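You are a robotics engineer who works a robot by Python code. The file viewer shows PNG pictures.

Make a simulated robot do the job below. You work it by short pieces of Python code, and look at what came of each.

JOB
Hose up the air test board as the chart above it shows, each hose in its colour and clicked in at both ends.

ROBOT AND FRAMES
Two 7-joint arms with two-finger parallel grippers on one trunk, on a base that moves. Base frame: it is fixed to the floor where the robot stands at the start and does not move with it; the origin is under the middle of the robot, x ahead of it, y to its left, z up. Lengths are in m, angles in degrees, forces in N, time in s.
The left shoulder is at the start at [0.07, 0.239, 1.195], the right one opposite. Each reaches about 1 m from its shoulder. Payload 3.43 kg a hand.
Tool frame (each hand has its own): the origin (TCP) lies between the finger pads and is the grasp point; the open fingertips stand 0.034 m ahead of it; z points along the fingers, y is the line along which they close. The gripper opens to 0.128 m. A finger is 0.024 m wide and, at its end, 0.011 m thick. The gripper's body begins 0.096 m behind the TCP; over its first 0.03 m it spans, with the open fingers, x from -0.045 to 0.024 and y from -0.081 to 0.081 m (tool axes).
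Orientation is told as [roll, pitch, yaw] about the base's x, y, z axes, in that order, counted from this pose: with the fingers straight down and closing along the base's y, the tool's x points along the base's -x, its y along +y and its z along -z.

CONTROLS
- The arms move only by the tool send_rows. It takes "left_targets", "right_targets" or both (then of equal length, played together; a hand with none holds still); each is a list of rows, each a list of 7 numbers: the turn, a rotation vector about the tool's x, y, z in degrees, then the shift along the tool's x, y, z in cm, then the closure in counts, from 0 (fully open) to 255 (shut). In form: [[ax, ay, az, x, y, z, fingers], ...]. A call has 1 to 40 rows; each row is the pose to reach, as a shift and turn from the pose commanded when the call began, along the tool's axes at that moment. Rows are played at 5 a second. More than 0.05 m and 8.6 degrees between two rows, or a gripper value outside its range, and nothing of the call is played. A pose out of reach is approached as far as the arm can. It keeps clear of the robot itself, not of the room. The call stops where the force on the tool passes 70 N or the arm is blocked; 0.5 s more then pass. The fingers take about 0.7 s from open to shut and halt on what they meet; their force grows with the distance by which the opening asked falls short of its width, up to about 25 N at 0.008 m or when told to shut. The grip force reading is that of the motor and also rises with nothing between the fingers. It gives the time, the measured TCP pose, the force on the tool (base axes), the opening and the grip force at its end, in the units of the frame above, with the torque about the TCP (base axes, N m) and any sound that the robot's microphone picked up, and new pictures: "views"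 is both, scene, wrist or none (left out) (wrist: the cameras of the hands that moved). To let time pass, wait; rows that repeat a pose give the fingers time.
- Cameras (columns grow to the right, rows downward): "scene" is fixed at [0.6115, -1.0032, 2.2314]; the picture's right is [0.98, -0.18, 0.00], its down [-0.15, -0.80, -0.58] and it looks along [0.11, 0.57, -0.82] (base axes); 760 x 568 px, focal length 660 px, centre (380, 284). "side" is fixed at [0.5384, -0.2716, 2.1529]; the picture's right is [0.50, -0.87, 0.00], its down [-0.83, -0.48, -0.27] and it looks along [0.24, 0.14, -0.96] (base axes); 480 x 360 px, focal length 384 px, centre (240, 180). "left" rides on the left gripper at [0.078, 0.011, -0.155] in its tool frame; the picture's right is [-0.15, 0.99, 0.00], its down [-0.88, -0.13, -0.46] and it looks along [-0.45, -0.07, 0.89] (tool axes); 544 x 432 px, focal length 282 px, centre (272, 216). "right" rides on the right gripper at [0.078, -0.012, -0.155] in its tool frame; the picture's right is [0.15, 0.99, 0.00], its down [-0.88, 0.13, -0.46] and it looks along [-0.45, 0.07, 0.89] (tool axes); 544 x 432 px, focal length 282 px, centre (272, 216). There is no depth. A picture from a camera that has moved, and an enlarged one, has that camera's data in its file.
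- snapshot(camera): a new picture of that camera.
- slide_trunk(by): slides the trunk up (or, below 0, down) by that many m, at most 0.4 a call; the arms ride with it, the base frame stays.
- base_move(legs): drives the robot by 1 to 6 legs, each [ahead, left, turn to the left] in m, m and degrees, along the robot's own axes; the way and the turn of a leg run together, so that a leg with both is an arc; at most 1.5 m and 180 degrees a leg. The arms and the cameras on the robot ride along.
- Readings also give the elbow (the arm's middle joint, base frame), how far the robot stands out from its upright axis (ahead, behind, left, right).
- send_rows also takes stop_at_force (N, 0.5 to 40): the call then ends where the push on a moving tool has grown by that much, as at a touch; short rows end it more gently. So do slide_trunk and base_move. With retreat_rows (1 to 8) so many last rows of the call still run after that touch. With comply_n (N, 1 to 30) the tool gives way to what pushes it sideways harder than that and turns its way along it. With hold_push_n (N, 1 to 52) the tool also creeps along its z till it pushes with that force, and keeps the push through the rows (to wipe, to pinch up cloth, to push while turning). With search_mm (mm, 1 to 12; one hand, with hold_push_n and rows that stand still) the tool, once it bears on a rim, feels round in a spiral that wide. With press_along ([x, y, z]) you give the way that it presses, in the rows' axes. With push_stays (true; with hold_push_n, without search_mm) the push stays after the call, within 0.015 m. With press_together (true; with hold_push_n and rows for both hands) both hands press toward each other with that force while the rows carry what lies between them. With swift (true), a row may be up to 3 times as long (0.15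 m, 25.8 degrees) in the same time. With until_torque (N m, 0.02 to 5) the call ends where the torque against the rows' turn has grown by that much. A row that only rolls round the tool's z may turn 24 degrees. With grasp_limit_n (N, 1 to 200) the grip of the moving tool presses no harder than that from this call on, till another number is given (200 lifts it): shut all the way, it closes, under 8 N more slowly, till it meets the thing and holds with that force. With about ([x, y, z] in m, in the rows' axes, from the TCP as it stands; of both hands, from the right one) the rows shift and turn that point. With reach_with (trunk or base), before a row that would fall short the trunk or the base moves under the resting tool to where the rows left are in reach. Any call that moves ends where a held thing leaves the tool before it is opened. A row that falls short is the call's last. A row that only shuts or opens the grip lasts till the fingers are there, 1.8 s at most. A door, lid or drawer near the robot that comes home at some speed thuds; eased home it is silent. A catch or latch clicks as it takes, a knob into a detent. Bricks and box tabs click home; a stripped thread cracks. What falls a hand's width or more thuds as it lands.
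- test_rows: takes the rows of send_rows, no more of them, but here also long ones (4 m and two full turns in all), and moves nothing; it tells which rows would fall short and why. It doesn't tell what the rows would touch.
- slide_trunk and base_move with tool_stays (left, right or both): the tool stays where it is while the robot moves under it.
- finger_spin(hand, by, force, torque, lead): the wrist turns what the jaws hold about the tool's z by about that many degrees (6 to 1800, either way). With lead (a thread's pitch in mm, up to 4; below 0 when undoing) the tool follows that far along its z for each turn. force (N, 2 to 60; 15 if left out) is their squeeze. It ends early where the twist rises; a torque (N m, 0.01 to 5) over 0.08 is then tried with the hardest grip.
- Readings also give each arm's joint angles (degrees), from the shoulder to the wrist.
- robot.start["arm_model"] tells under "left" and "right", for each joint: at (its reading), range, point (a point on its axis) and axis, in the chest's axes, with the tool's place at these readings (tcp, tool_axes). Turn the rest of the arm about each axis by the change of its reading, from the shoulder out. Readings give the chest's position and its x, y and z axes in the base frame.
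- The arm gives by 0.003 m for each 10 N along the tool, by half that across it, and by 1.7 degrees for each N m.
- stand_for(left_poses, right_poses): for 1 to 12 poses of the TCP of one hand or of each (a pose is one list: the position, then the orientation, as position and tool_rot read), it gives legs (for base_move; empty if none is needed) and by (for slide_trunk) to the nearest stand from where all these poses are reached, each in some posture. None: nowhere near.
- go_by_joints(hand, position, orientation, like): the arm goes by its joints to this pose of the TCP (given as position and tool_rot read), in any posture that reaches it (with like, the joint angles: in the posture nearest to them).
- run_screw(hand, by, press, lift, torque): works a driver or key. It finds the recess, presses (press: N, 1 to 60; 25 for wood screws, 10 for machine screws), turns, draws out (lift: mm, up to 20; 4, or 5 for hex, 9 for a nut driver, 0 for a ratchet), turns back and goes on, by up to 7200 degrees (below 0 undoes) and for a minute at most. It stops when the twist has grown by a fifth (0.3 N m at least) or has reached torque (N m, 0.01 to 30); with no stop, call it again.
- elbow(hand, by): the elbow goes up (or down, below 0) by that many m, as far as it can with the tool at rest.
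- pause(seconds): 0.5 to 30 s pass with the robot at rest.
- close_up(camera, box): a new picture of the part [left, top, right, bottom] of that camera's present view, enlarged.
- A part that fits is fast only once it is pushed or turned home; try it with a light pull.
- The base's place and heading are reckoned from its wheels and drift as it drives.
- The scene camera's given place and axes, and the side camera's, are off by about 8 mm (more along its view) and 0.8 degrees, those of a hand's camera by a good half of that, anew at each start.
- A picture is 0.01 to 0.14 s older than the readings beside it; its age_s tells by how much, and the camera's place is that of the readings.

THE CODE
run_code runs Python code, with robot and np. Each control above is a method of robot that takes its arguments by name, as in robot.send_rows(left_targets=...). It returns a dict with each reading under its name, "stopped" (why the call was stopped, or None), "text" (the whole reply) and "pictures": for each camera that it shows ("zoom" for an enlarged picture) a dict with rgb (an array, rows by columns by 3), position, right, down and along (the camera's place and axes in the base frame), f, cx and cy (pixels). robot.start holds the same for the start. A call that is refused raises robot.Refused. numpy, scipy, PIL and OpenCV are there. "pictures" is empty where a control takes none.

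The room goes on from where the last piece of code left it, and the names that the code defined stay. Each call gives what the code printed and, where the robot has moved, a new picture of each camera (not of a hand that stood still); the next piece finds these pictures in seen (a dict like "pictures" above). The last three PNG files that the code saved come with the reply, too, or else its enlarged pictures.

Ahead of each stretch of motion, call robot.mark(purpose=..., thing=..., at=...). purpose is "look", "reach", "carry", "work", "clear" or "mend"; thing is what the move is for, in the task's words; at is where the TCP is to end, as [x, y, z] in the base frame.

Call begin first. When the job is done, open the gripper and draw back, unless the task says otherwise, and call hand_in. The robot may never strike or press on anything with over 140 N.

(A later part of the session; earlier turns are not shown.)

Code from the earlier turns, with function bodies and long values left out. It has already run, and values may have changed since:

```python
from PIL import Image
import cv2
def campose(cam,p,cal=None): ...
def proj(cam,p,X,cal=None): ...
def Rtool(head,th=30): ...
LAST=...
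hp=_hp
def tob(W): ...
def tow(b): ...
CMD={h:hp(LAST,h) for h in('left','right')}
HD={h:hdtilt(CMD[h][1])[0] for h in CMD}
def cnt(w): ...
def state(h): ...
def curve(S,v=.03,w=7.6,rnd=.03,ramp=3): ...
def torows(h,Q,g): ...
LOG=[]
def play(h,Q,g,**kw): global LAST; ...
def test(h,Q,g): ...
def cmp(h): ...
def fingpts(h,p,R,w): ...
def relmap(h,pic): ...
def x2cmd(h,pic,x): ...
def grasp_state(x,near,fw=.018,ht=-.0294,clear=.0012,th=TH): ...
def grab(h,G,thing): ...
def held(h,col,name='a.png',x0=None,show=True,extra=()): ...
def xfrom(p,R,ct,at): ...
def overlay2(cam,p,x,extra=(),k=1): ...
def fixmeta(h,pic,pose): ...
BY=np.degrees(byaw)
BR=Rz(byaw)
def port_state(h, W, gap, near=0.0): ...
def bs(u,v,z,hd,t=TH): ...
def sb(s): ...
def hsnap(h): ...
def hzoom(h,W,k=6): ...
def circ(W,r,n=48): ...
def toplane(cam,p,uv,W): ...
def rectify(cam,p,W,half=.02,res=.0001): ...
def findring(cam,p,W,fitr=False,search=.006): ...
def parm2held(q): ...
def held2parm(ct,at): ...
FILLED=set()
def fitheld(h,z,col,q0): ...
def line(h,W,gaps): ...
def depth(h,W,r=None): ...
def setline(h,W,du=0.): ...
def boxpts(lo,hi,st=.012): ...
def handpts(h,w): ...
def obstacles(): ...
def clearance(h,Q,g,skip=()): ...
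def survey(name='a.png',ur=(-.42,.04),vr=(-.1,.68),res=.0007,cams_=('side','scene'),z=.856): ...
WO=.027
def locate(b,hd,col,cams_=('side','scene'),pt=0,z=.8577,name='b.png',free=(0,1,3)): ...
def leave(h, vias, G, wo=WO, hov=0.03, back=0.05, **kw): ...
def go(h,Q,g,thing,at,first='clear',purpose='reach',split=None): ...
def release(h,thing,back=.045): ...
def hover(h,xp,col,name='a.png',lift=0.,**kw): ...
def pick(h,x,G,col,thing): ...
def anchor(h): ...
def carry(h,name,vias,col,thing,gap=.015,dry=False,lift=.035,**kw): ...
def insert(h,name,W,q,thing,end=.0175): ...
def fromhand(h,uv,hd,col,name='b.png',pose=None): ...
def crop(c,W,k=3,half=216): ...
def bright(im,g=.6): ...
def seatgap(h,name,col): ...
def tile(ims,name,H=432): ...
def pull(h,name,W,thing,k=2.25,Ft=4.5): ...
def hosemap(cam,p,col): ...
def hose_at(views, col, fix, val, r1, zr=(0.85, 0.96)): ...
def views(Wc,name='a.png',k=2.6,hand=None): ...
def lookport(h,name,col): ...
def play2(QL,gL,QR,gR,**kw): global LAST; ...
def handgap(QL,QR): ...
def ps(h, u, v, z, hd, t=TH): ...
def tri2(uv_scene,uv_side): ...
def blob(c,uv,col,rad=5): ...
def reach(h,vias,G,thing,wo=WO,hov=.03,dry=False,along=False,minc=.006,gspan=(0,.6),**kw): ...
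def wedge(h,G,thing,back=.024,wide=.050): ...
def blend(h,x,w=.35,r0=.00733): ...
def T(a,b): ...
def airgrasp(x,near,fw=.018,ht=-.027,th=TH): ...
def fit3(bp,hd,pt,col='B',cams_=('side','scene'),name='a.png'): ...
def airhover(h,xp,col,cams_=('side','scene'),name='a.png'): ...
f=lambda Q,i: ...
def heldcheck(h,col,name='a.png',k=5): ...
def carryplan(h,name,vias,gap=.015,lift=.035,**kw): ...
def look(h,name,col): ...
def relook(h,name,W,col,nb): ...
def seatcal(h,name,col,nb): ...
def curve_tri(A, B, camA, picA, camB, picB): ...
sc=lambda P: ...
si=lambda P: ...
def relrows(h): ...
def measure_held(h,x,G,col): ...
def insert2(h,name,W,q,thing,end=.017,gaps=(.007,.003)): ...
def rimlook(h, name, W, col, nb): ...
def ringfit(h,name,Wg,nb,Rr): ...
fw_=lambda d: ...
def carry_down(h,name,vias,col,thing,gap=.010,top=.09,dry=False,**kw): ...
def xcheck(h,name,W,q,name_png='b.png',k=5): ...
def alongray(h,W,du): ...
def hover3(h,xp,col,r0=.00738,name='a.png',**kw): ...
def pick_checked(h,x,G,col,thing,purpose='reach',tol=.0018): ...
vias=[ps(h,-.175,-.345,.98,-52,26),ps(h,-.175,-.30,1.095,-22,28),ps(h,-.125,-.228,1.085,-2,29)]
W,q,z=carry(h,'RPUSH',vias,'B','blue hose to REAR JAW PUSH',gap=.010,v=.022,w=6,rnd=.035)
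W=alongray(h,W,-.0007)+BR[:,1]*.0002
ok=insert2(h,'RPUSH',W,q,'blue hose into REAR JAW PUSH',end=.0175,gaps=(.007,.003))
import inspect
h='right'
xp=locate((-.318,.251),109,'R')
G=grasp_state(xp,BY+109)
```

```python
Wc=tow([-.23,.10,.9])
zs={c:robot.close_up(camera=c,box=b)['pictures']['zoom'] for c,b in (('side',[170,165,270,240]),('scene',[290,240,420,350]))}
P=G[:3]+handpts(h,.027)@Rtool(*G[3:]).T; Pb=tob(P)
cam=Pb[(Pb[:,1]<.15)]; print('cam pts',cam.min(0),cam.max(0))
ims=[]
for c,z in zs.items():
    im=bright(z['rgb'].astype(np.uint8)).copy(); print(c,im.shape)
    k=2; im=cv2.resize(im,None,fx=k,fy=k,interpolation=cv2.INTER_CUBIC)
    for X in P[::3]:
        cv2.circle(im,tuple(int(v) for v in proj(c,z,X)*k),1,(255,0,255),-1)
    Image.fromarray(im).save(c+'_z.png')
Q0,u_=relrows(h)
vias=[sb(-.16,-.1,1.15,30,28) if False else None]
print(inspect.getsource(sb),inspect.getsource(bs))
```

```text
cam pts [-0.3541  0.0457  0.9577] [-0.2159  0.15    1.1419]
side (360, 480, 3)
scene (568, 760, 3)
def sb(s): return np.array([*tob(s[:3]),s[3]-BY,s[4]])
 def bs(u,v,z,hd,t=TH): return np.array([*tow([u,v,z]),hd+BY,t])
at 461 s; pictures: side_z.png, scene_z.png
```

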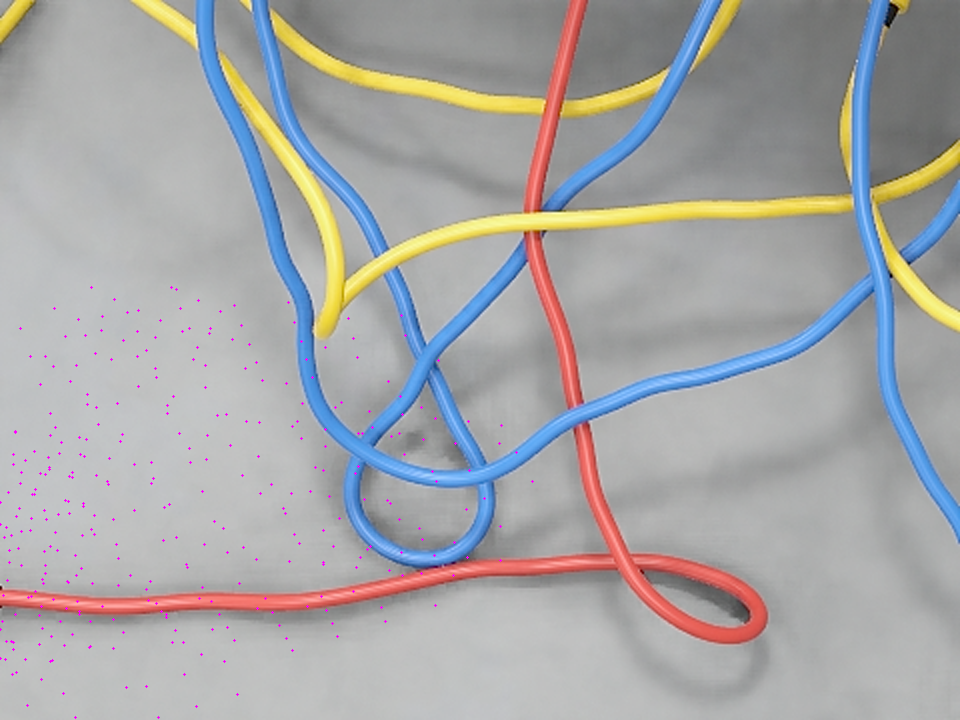

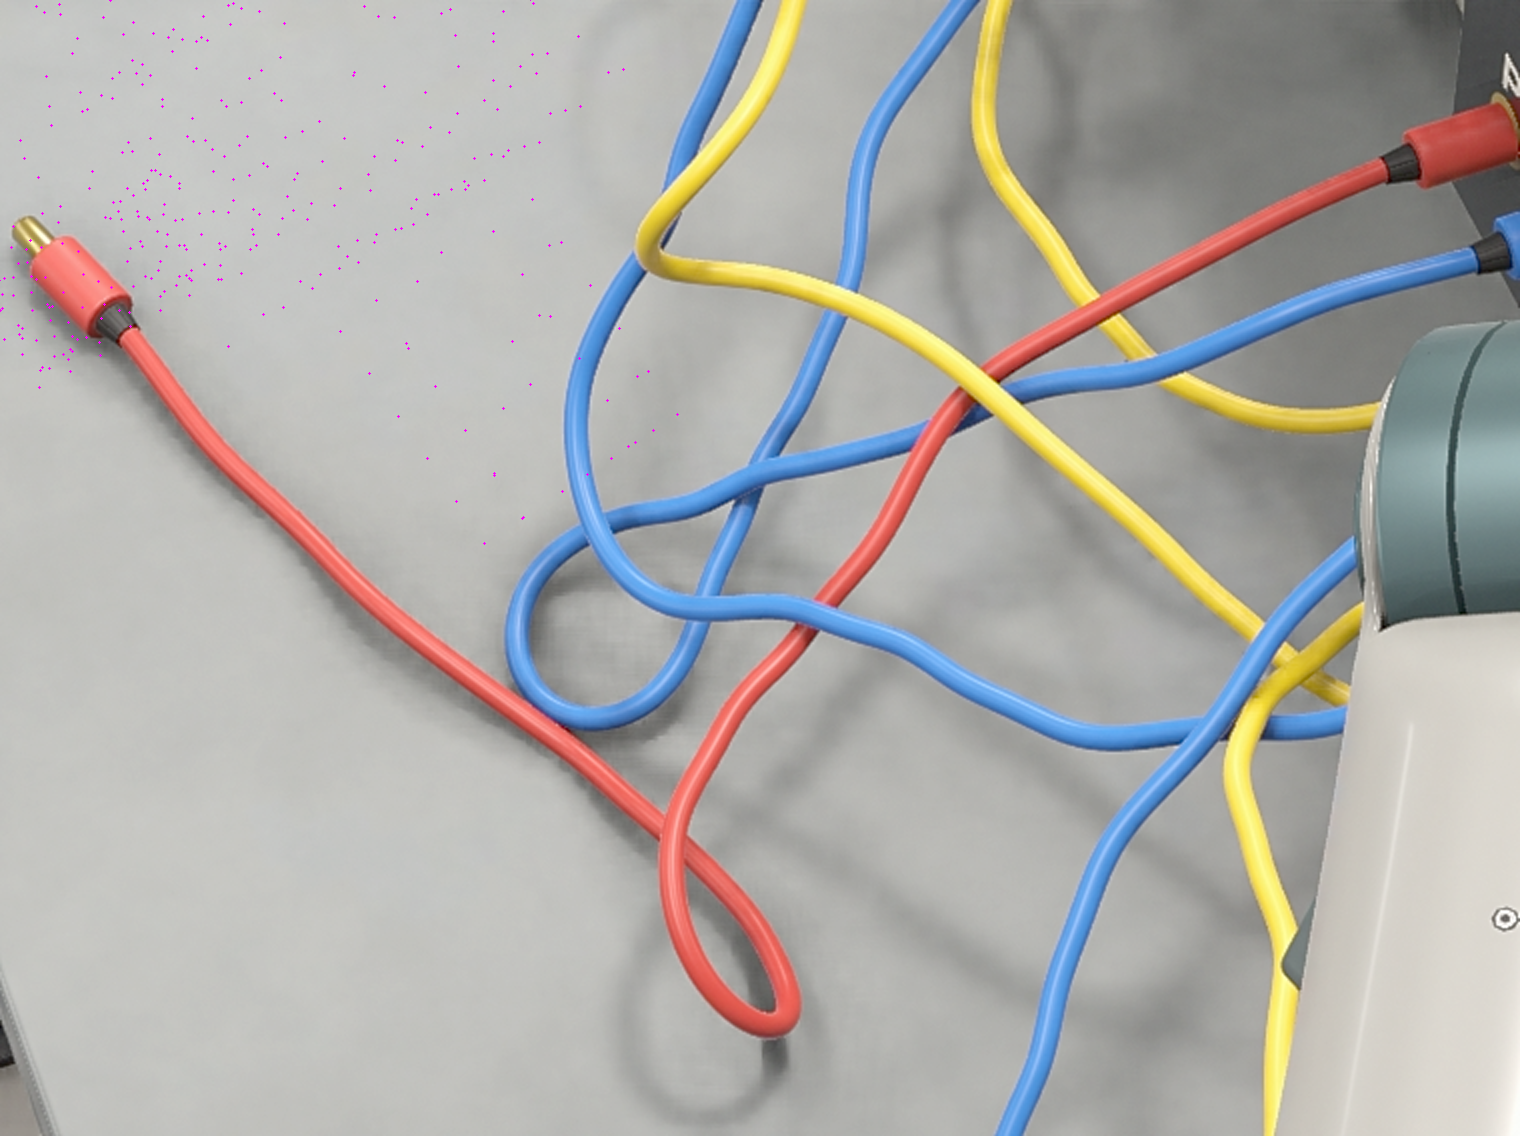

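```python
def ray(c,z,px):
    o=campose(c,z)[0]
    # numerical ray via proj
    from scipy.optimize import least_squares
    def f(xy,zz): return proj(c,z,np.array([*xy,zz]))-px
    return [np.array([*least_squares(f,Wc[:2],args=(zz,)).x,zz]) for zz in (.85,1.05)]
for px in [(310,380),(360,450),(440,480),(520,455),(600,405),(325,330)]:
    a,b=ray('side',zs['side'],np.array(px)/2.)
    out=[]
    for t in np.linspace(0,1,81):
        X=a+(b-a)*t; u=proj('scene',zs['scene'],X).astype(int)
        if 0<=u[0]<760 and 0<=u[1]<568:
            r_,g_,b_=zs['scene']['rgb'][u[1],u[0]].astype(int)
            if (b_-r_>50) if px!=(325,330) else (r_-b_>70 and g_-b_>50): out.append(X)
    print(px,[tuple(tob(X).round(3)) for X in out[::2]])
C0=CMD[h]; CMD[h]=(CMD[h][0]-BR[:,0]*.002,CMD[h][1]); Q0,u_=relrows(h)
H=G+[0,0,.03,0,0]
vias=[Q0[-1],u_,bs(-.19,-.03,1.15,45),bs(-.305,.22,1.05,105),H]
Q=np.vstack([Q0[:2],curve([Q0[1]]+vias[1:],v=.035,w=8)]); g=np.full(len(Q),cnt(WO))
clearance(h,Q,g,skip=('plugRPUSH',)); test(h,Q,g); print('gap',handgap([state('left')],Q))
print(np.array([sb(q) for q in Q]).round(3))
```

```text
(310, 380) [(np.float64(-0.213), np.float64(0.146), np.float64(0.915)), (np.float64(-0.214), np.float64(0.145), np.float64(0.92)), (np.float64(-0.215), np.float64(0.144), np.float64(0.925)), (np.float64(-0.216), np.float64(0.144), np.float64(0.93))]
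(360, 450) [(np.float64(-0.22), np.float64(0.131), np.float64(0.85)), (np.float64(-0.221), np.float64(0.13), np.float64(0.855)), (np.float64(-0.222), np.float64(0.13), np.float64(0.86)), (np.float64(-0.223), np.float64(0.129), np.float64(0.865)), (np.float64(-0.223), np.float64(0.128), np.float64(0.87)), (np.float64(-0.224), np.float64(0.127), np.float64(0.875)), (np.float64(-0.225), np.float64(0.127), np.float64(0.88)), (np.float64(-0.226), np.float64(0.126), np.float64(0.885)), (np.float64(-0.227), np.float64(0.125), np.float64(0.89)), (np.float64(-0.227), np.float64(0.124), np.float64(0.895)), (np.float64(-0.228), np.float64(0.124), np.float64(0.9)), (np.float64(-0.229), np.float64(0.123), np.float64(0.905)), (np.float64(-0.23), np.float64(0.122), np.float64(0.91)), (np.float64(-0.231), np.float64(0.121), np.float64(0.915)), (np.float64(-0.231), np.float64(0.121), np.float64(0.92)), (np.float64(-0.232), np.float64(0.12), np.float64(0.925))]
(440, 480) [(np.float64(-0.227), np.float64(0.096), np.float64(0.885)), (np.float64(-0.228), np.float64(0.095), np.float64(0.89)), (np.float64(-0.228), np.float64(0.095), np.float64(0.895)), (np.float64(-0.229), np.float64(0.094), np.float64(0.9)), (np.float64(-0.23), np.float64(0.093), np.float64(0.905)), (np.float64(-0.231), np.float64(0.093), np.float64(0.91)), (np.float64(-0.231), np.float64(0.092), np.float64(0.915)), (np.float64(-0.232), np.float64(0.091), np.float64(0.92)), (np.float64(-0.233), np.float64(0.091), np.float64(0.925)), (np.float64(-0.234), np.float64(0.09), np.float64(0.93)), (np.float64(-0.235), np.float64(0.09), np.float64(0.935)), (np.float64(-0.235), np.float64(0.089), np.float64(0.94)), (np.float64(-0.236), np.float64(0.088), np.float64(0.945)), (np.float64(-0.237), np.float64(0.088), np.float64(0.95)), (np.float64(-0.238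), np.float64(0.087), np.float64(0.955)), (np.float64(-0.239), np.float64(0.086), np.float64(0.96)), (np.float64(-0.239), np.float64(0.086), np.float64(0.965)), (np.float64(-0.24), np.float64(0.085), np.float64(0.97)), (np.float64(-0.241), np.float64(0.085), np.float64(0.975)), (np.float64(-0.242), np.float64(0.084), np.float64(0.98))]
(520, 455) [(np.float64(-0.212), np.float64(0.071), np.float64(0.9)), (np.float64(-0.213), np.float64(0.07), np.float64(0.905)), (np.float64(-0.214), np.float64(0.07), np.float64(0.91)), (np.float64(-0.214), np.float64(0.069), np.float64(0.915)), (np.float64(-0.215), np.float64(0.069), np.float64(0.92)), (np.float64(-0.216), np.float64(0.068), np.float64(0.925)), (np.float64(-0.222), np.float64(0.065), np.float64(0.958)), (np.float64(-0.223), np.float64(0.064), np.float64(0.962)), (np.float64(-0.238), np.float64(0.055), np.float64(1.05))]
(600, 405) [(np.float64(-0.188), np.float64(0.05), np.float64(0.91)), (np.float64(-0.189), np.float64(0.049), np.float64(0.915)), (np.float64(-0.19), np.float64(0.049), np.float64(0.92)), (np.float64(-0.204), np.float64(0.042), np.float64(0.992)), (np.float64(-0.205), np.float64(0.042), np.float64(0.998)), (np.float64(-0.206), np.float64(0.041), np.float64(1.002)), (np.float64(-0.207), np.float64(0.041), np.float64(1.008)), (np.float64(-0.208), np.float64(0.04), np.float64(1.012))]
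(325, 330) [(np.float64(-0.2), np.float64(0.143), np.float64(0.942)), (np.float64(-0.201), np.float64(0.142), np.float64(0.948)), (np.float64(-0.202), np.float64(0.141), np.float64(0.952)), (np.float64(-0.203), np.float64(0.14), np.float64(0.958)), (np.float64(-0.204), np.float64(0.139), np.float64(0.962)), (np.float64(-0.205), np.float64(0.139), np.float64(0.968))]
near: {'cyl-11.0': (0.0031, 0)}
26 rows: every row is in reach
gap 0.2104699722287993
[[ -0.035  -0.221   1.091  -0.032  28.568]
 [ -0.038  -0.221   1.097  -0.032  28.568]
 [ -0.042  -0.221   1.104  -0.032  28.568]
 [ -0.05   -0.221   1.119  -0.032  28.568]
 [ -0.063  -0.219   1.14    0.581  28.587]
 [ -0.084  -0.197   1.152   5.683  28.75 ]
 [ -0.102  -0.169   1.152  12.312  28.96 ]
 [ -0.12   -0.141   1.151  18.944  29.171]
 [ -0.138  -0.113   1.151  25.576  29.382]
 [ -0.155  -0.084   1.151  32.209  29.593]
 [ -0.173  -0.056   1.15   38.841  29.804]
 [ -0.19   -0.028   1.147  45.606  29.961]
 [ -0.204   0.001   1.138  52.471  30.   ]
 [ -0.217   0.03    1.126  59.317  30.   ]
 [ -0.231   0.058   1.115  66.164  30.   ]
 [ -0.244   0.087   1.103  73.01   30.   ]
 [ -0.257   0.115   1.092  79.857  30.   ]
 [ -0.27    0.144   1.08   86.703  30.   ]
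 [ -0.283   0.172   1.069  93.55   30.   ]
 [ -0.296   0.201   1.057 100.358  30.   ]
 [ -0.305   0.22    1.033 105.231  30.   ]
 [ -0.308   0.225   1.    106.634  30.   ]
 [ -0.31    0.228   0.967 107.72   30.   ]
 [ -0.311   0.231   0.942 108.535  30.   ]
 [ -0.312   0.232   0.925 109.078  30.   ]
 [ -0.313   0.233   0.917 109.35   30.   ]]
at 461 s; pictures: scene, side
```

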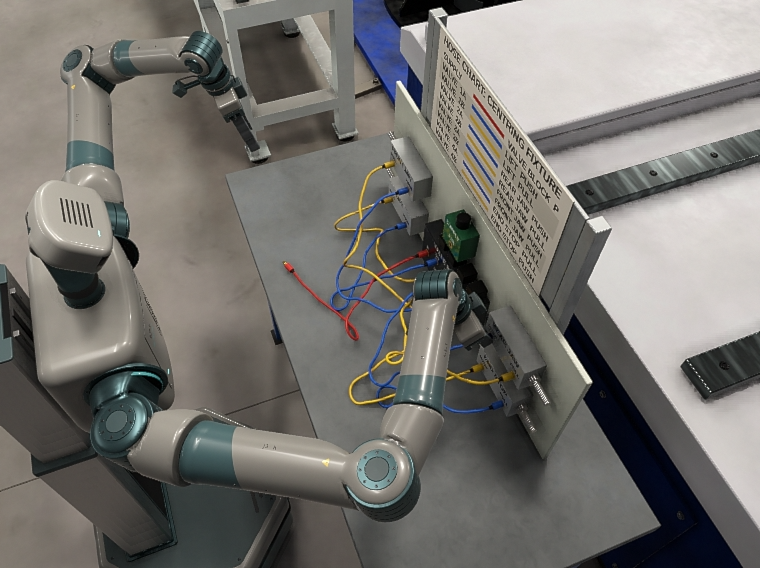

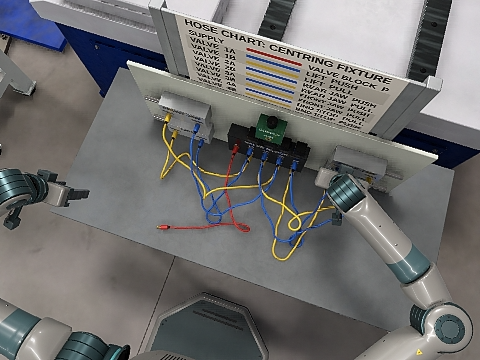

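```python
print(tob(C0[0]),tob(CMD[h][0]),tob(hp(LAST,h)[0])); print(LAST['text'])
```

```text
[-0.035  -0.2214  1.0906] [-0.035  -0.2214  1.0906] [-0.035  -0.2214  1.0906]
time_s: 461.1
left_position: [0.5331, 0.2615, 1.1537]
left_tool_rot: [0.1, -15.0, 11.0]
left_contact_force: [-0.5, -0.1, 0.0]
left_mean force: [0.2, 0.05, 0.33]
left_moment: [-0.01, -0.02, 0.0]
left_width: 0.0603
left_grip_force: 0.0
left_joint angles: [146.0, 82.3, -116.5, 124.5, 102.0, -98.5, 41.6]
left_elbow: [0.1876, 0.3937, 1.2562]
right_position: [0.9545, -0.3499, 1.0906]
right_tool_rot: [0.2, -28.5, 10.9]
right_contact_force: [5.0, 0.1, -2.6]
right_mean force: [4.41, -0.42, -2.16]
right_moment: [0.0, -0.07, -0.05]
right_width: 0.0136
right_grip_force: 25.0
right_joint angles: [103.3, 39.5, -93.6, 97.2, 76.2, -78.3, 59.8]
right_elbow: [0.6891, -0.6776, 1.2758]
right joints allow a turn about the tool's z of: [110.0, -230.0]
trunk travel left (down, up): [-0.672, 0.268]
robot x, y, heading: [0.1869, -0.2804, 11.0]
stands out: [0.764, 0.299, 0.737, 0.56]
chest position: [0.1936, -0.2765, 1.1945]
chest axes: [[0.9811, 0.1932, -0.0045], [-0.1933, 0.9811, -0.0007], [0.0043, 0.0016, 1.0]]
at 461 s; pictures: none, as the robot has not moved
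```

```python
Q0,u_=relrows(h); CMD[h]=(CMD[h][0]-BR[:,0]*.002,CMD[h][1])
Q=np.vstack([Q0[:2],curve([Q0[1],u_,bs(-.19,-.03,1.15,45),bs(-.305,.22,1.05,105),H],v=.035,w=8)]); g=np.full(len(Q),cnt(WO))
robot.mark(purpose='clear',thing='blue hose plug in REAR JAW PUSH',at=Q0[1][:3].tolist())
thing='red hose plug for SUPPLY'
robot.mark(purpose='reach',thing=thing,at=H[:3].tolist())
r=play(h,Q,g)
x,G=hover(h,xp,'R')
```

```text
t 466.9 stopped None err mm [-2.  -1.  -0.5] deg [ 0.2 -0.1 -0.1] F(board) [-0.7  0.1 -0.7] w 0.0268 gf 0.1 q [82.4, 1.3, -91.7, 96.9, 89.7, -59.7, -15.8] ["right joints allow a turn about the tool's z of: [190.0, -150.0]"]
plug [-0.315   0.2501  0.8585] 109.5 -1.4 r 7.36 {'n': [67], 'med': 0.019398256047170662} move [  3.4   0.5 -28.7] [ 0.1 -1.4]
at 467 s; pictures: scene, right, side, a.png
```

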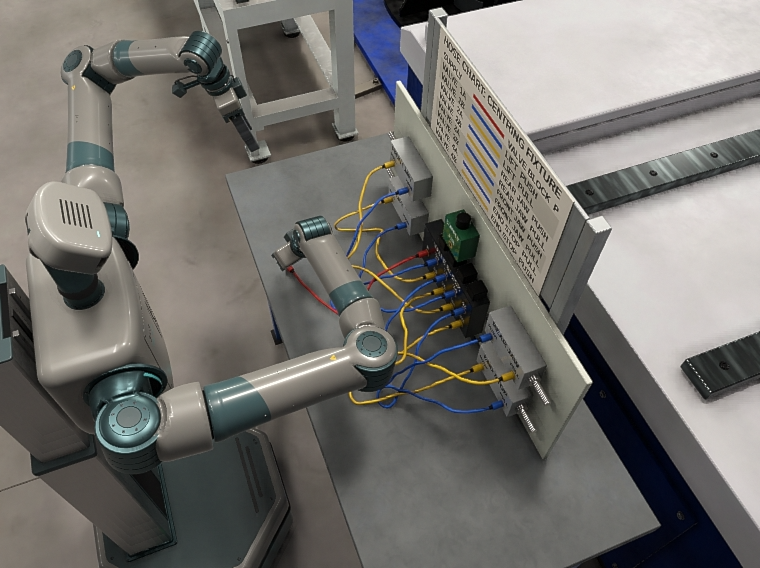

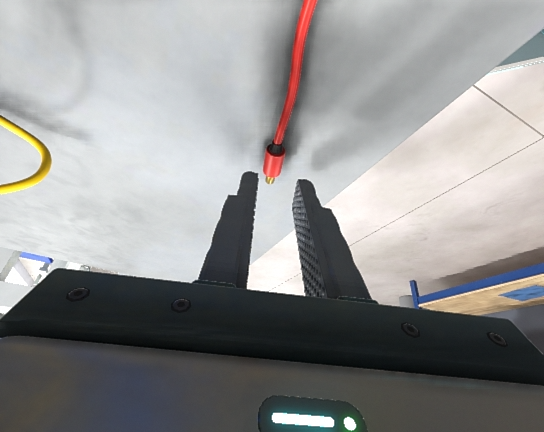

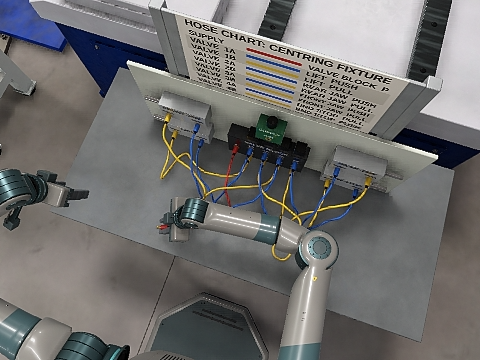

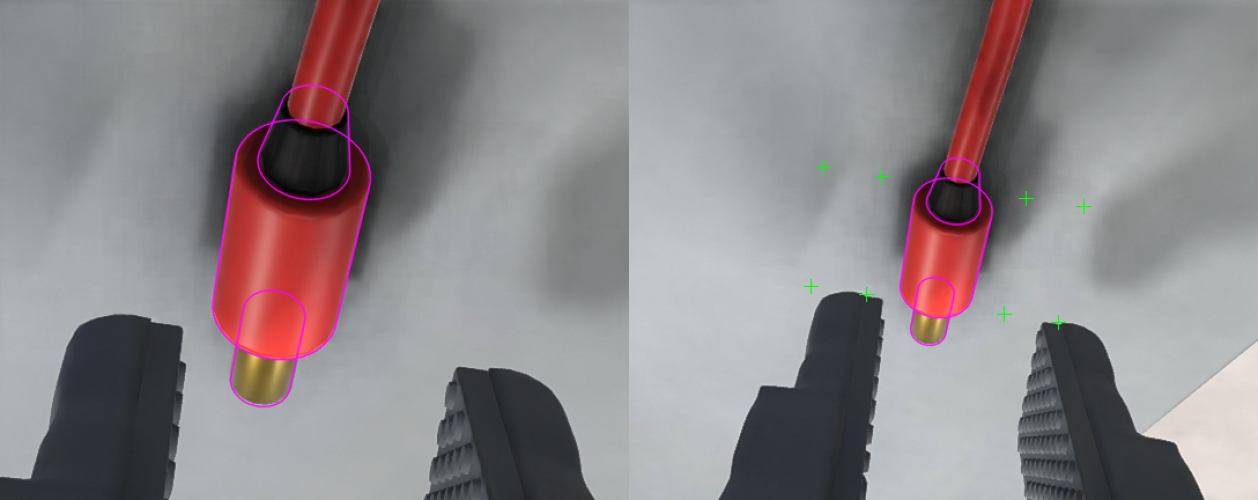

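```python
G=grasp_state(x,HD[h],ht=-.0288,clear=.0008)
q,x2=pick_checked(h,x,G,'R',thing)
if q is not None:
    vias=[bs(-.28,.20,1.03,95),bs(-.19,.08,1.13,35)]
    carry(h,'AIR',vias,'R',thing,gap=.010,dry=True,v=.025,w=6.5)
```

```text
t 468.1 stopped None err mm [0.1 0.4 0.6] deg [ 0.2  0.1 -0. ] F(board) [ 0.6 -0.6  0.8] w 0.0268 gf 0.0 q [80.9, 0.3, -94.1, 94.3, 88.6, -58.8, -17.3] ["right joints allow a turn about the tool's z of: [190.0, -150.0]"]
before closing [ 18.    1.8 -31.3] [0.  0.6] {'n': [66], 'med': 0.01988156716126379}
t 468.7 stopped None err mm [-0.5  0.   0.5] deg [ 0.2  0.1 -0. ] F(board) [-0.2  0.6 -0.1] w 0.0132 gf 25.8 q [80.9, 0.3, -94.1, 94.4, 88.6, -58.8, -17.2] ["right joints allow a turn about the tool's z of: [190.0, -150.0]"]
planned [ 18.02   0.   -31.31] [0.  0.6] held [ 18.17   0.07 -31.11] [0.1 1. ] {'n': 49, 'med': 0.28}
near: {'supply': (0.0246, 24)}
25 rows: every row is in reach
at 469 s; pictures: scene, right, side, a.png, b.png
```

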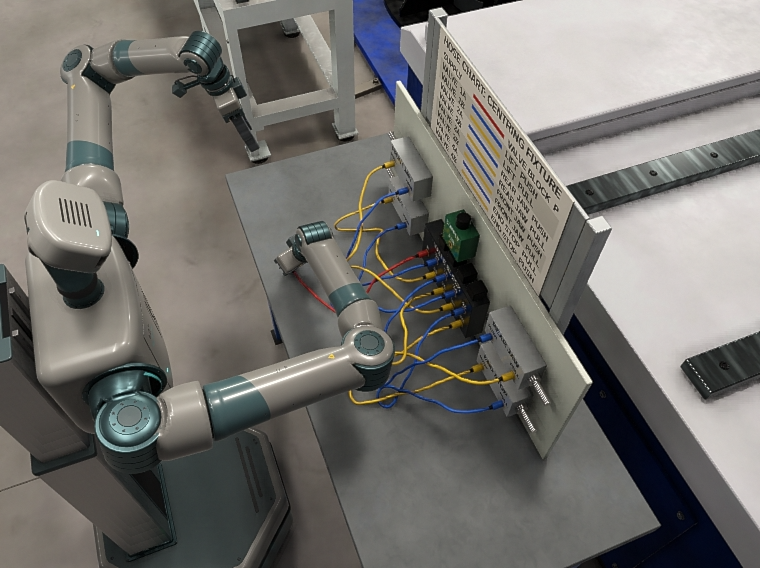

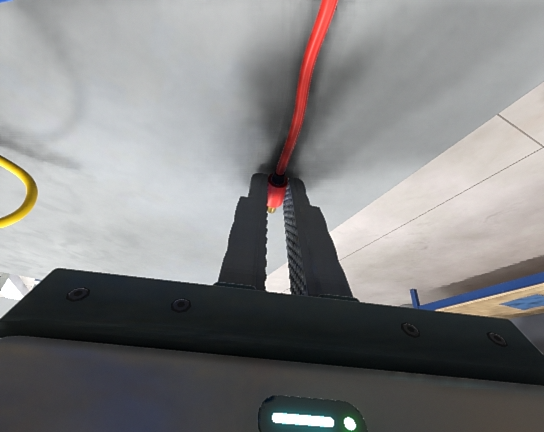

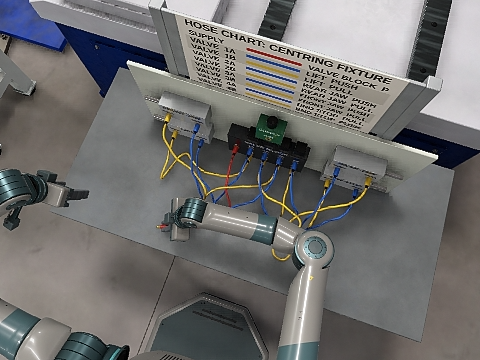

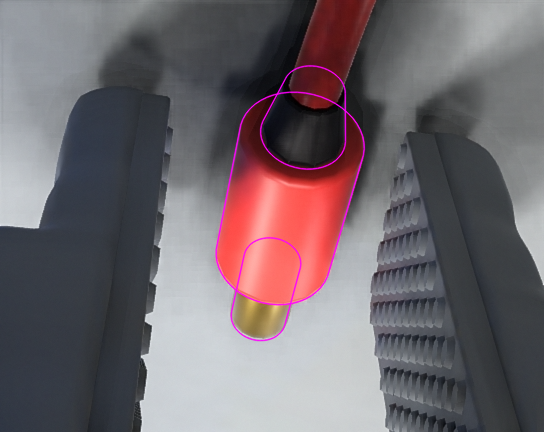

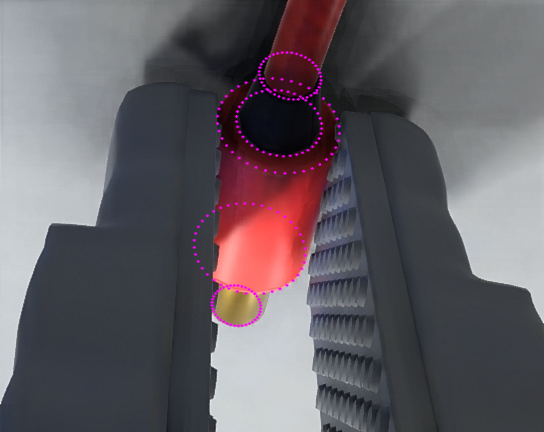

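```python
W,q,z=carry(h,'AIR',vias,'R',thing,gap=.010,v=.025,w=6.5)
xcheck(h,'AIR',W,q)
```

```text
near: {'supply': (0.0246, 24)}
25 rows: every row is in reach
t 474.9 stopped None err mm [-1.   0.9  1.5] deg [-0.1 -0.1  0.1] F(board) [-0.7 -0.1 -1.2] w 0.0132 gf 24.8 q [107.9, 14.0, -92.8, 87.3, 79.2, -84.0, 74.1] ["right joints allow a turn about the tool's z of: [100.0, -240.0]"]
held [ 18.12   0.17 -31.17] [0.9 1.1] {'n': 49, 'med': 0.34}
ports [('AIR', 52)]
board offset mm [ 2.58 -1.29  0.05] prior [ 2.4 -1.8 -1.5] rot deg [0. 0. 0.] res 0.0
scene 37 [-2.6  0.7  0.8]
side 50 [-2.6  1.3  1.6]
at 478 s; pictures: scene, right, side, a.png, b.png
```

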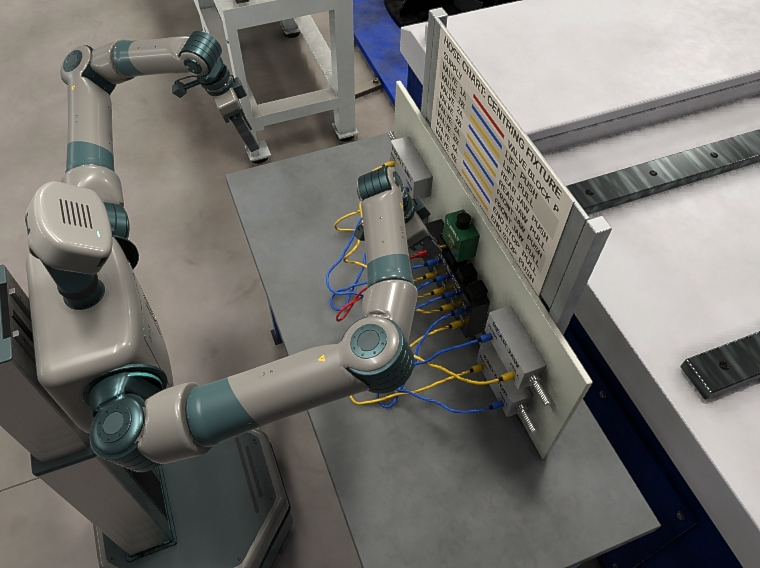

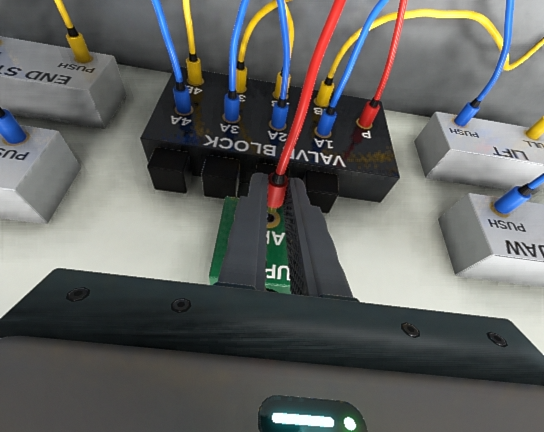

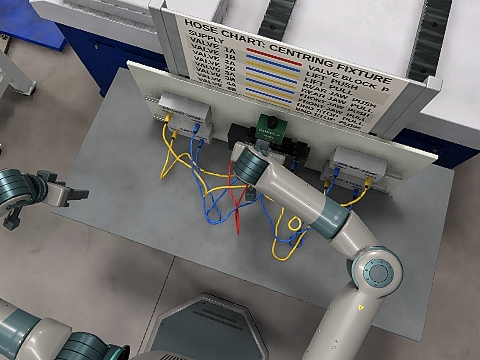

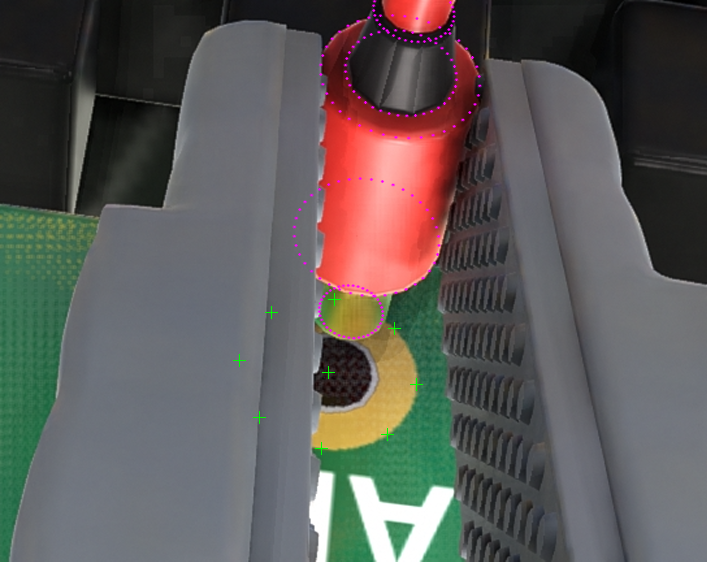

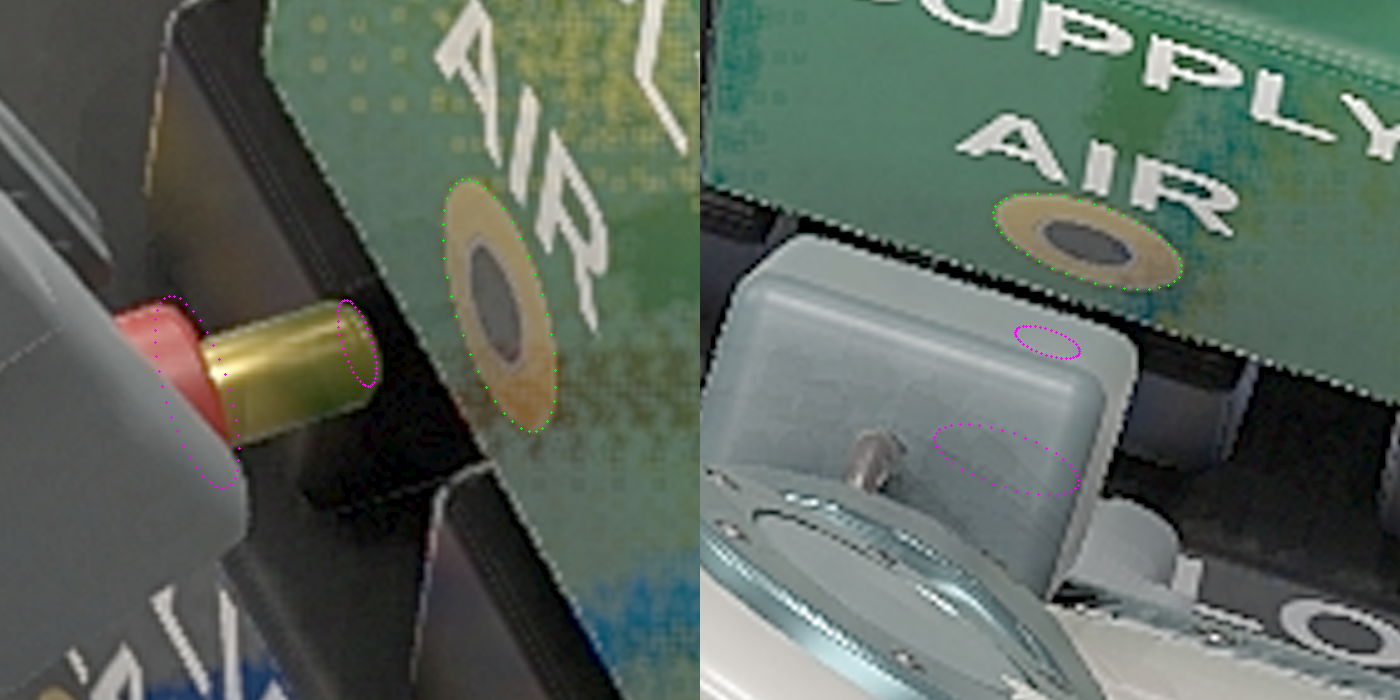

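```python
W=alongray(h,W,-.4e-3)
ok=insert2(h,'AIR',W,q,thing,end=.0175,gaps=(.007,.003)); print(ok)
```

```text
t 480.3 stopped None err mm [-6.3  0.2 -0.3] deg [-0.1  0.3  0.3] F(board) [-7.1  1.6 -0.3] w 0.0132 gf 25.5 q [107.4, 12.6, -93.3, 81.1, 80.0, -82.5, 69.3] ["right joints allow a turn about the tool's z of: [100.0, -240.0]", 'heard: snap']
tip rel. port [10.99  0.44 -0.56]
t 481.2 stopped None err mm [-0.9  0.2 -0.8] deg [ 0.1 -0.2  0.2] F(board) [ 3.1  2.8 -1.3] w 0.0132 gf 25.1 q [107.5, 13.0, -93.3, 82.4, 79.3, -82.3, 70.4] ["right joints allow a turn about the tool's z of: [100.0, -240.0]"]
pull 3.1 N (mean [1.38, 2.86, -1.02]), moved -0.12 mm -> HOLDS
True
at 481 s; pictures: scene, right, side, b.png
```

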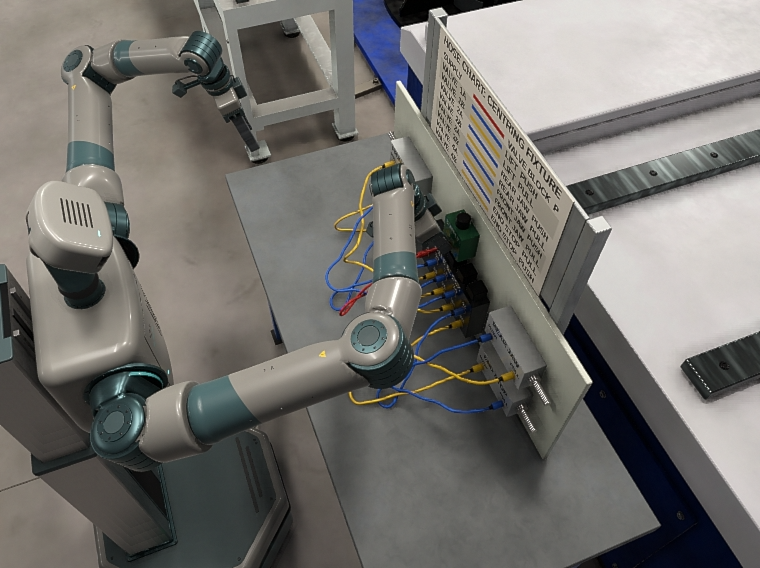

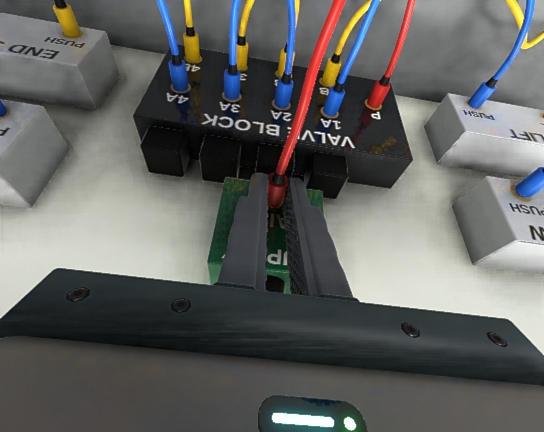

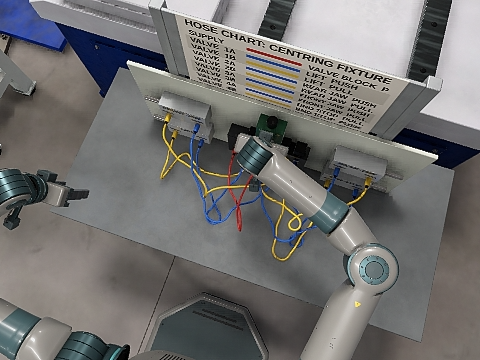

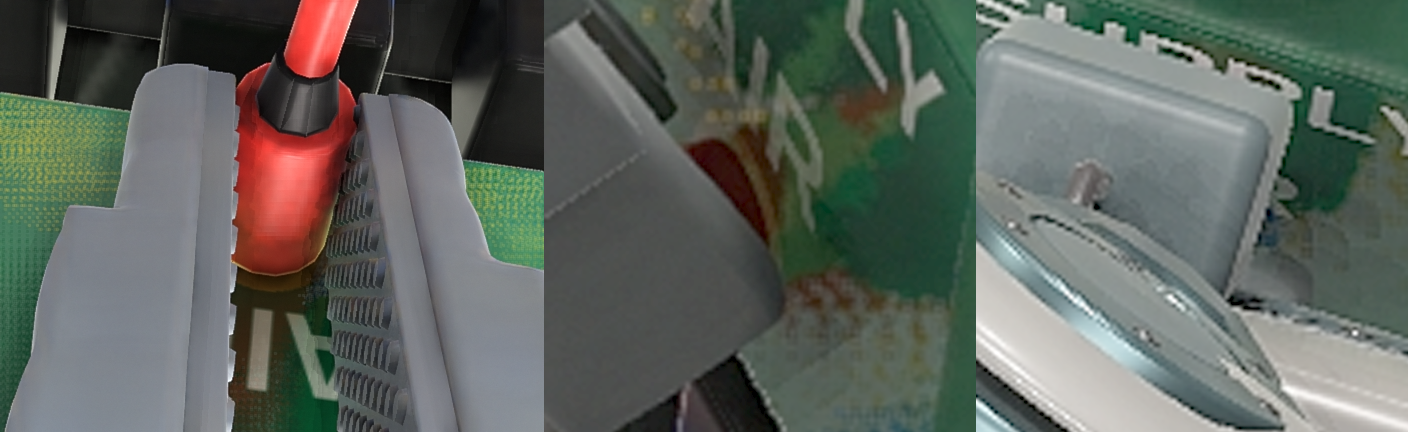

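```python
z=hzoom(h,W-BR[:,0]*.012); q2,i=fitheld(h,z,'R',q); print((q2[:3]*1000).round(2),q2[3:].round(1),i, 'before',(q[:3]*1000).round(2))
Image.fromarray(overlay2(h,z,xfrom(*CMD[h],*parm2held(q2)))).save('a.png')
print([ (l[0],sb(l[1])[:3].round(4).tolist(),[s for s in l[2].split('\n') if s.startswith(l[0]+'_position')]) for l in LOG if 'snap' in l[2]][-5:])
for l in LOG:
    if 'snap' in l[2]:
        p=eval([s for s in l[2].split('\n') if s.startswith(l[0]+'_position')][0].split(':')[1]); print(l[0],tob(np.array(p)).round(4))
Csave=CMD[h]
Q0,u_=relrows(h)
PK=bs(-.36,-.30,1.18,0,15)
Q=np.vstack([Q0[:2],curve([Q0[1],u_,bs(-.2,-.09,1.2,0,22),PK],v=.035,w=8)]); g=np.full(len(Q),cnt(WO))
clearance(h,Q,g,skip=('plugAIR',)); test(h,Q,g); CMD[h]=Csave
```

```text
[ 18.1    0.12 -31.19] [0.5 1.1] {'n': 49, 'med': 0.32} before [ 18.12   0.17 -31.17]
[('right', [-0.0221, -0.0013, 0.9613], ['right_position: [0.9205, -0.1305, 0.9577]']), ('right', [-0.022, 0.0, 1.0145], ['right_position: [0.9201, -0.1317, 1.0132]']), ('right', [-0.0322, -0.3187, 1.091], ['right_position: [0.9729, -0.4457, 1.091]']), ('right', [-0.0303, -0.2214, 1.0915], ['right_position: [0.9542, -0.352, 1.0902]']), ('right', [-0.0232, -0.0013, 1.1348], ['right_position: [0.9176, -0.1326, 1.1345]'])]
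left [-0.0272  0.0498  0.9594]
left [-0.0323  0.2212  0.9624]
left [-0.0288  0.0485  1.0124]
left [-0.0321  0.3163  0.9612]
left [-0.0292  0.0986  0.9877]
left [-0.0291 -0.0513  0.9601]
left [-0.0328  0.3163  1.0915]
left [-0.0343  0.2209  1.0892]
right [-0.0287 -0.0514  1.012 ]
right [-0.0349 -0.2235  0.9608]
right [-0.0347 -0.3176  0.9613]
left [-0.0282 -0.1015  0.9581]
right [-0.0269 -0.1026  1.0127]
right [-0.0263  0.0005  0.9577]
right [-0.0269 -0.0006  1.0132]
right [-0.0352 -0.3189  1.091 ]
right [-0.0357 -0.2234  1.0902]
right [-0.0296 -0.001   1.1345]
near: {'supply': (0.0027, 0)}
19 rows: every row is in reach
at 481 s; pictures: scene, side, a.png
```

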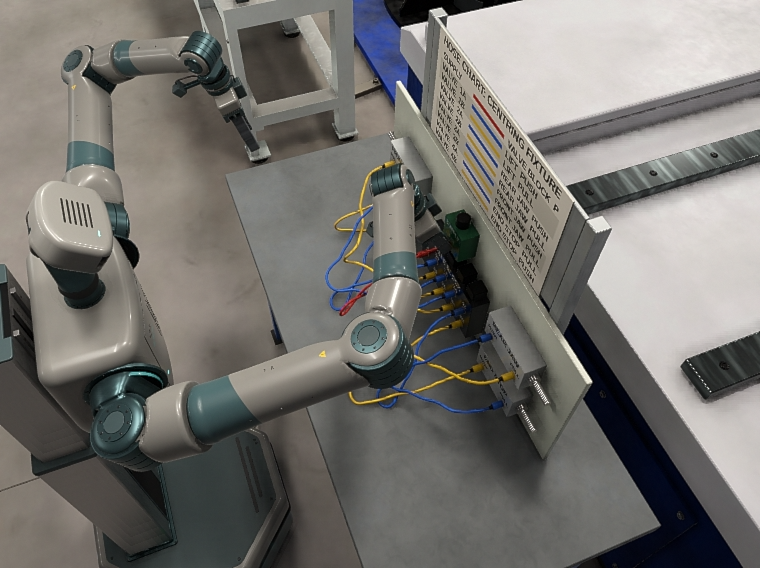

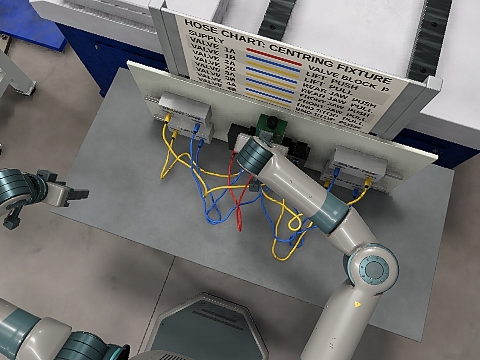

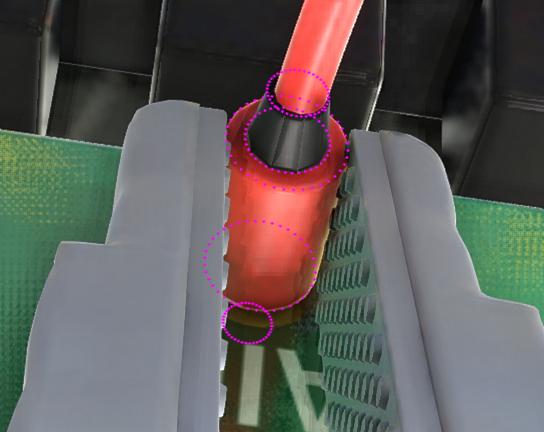

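```python
Q0,u_=relrows(h)
Q=np.vstack([Q0[:2],curve([Q0[1],u_,bs(-.2,-.09,1.2,0,22),PK],v=.035,w=8)])
g=np.r_[np.full(6,cnt(WO)),np.linspace(cnt(WO),0,len(Q)-6)]
clearance(h,Q,g,skip=('plugAIR',))
robot.mark(purpose='clear',thing='red hose plug in SUPPLY',at=PK[:3].tolist())
r=play(h,Q,g)
zs1=robot.close_up(camera='side',box=[140,95,400,290])['pictures']['zoom']
Image.fromarray(bright(zs1['rgb'].astype(np.uint8))).resize((1440,1080),Image.LANCZOS).save('a.png')
zs2=robot.close_up(camera='scene',box=[300,140,560,430])['pictures']['zoom']
im=Image.fromarray(bright(zs2['rgb'].astype(np.uint8))); im.resize((im.width*2,im.height*2),Image.LANCZOS).save('b.png')
```

```text
near: {'supply': (0.0027, 0)}
t 486.9 stopped None err mm [-1.6  1.1  2.5] deg [-0.3 -0.2 -0.1] F(board) [ 0.1  0.1 -0.4] w 0.1279 gf 0.0 q [120.2, 62.8, -79.8, 135.8, 112.0, -101.3, 75.9] ["right joints allow a turn about the tool's z of: [100.0, -250.0]"]
at 487 s; pictures: scene, right, side, a.png, b.png
```

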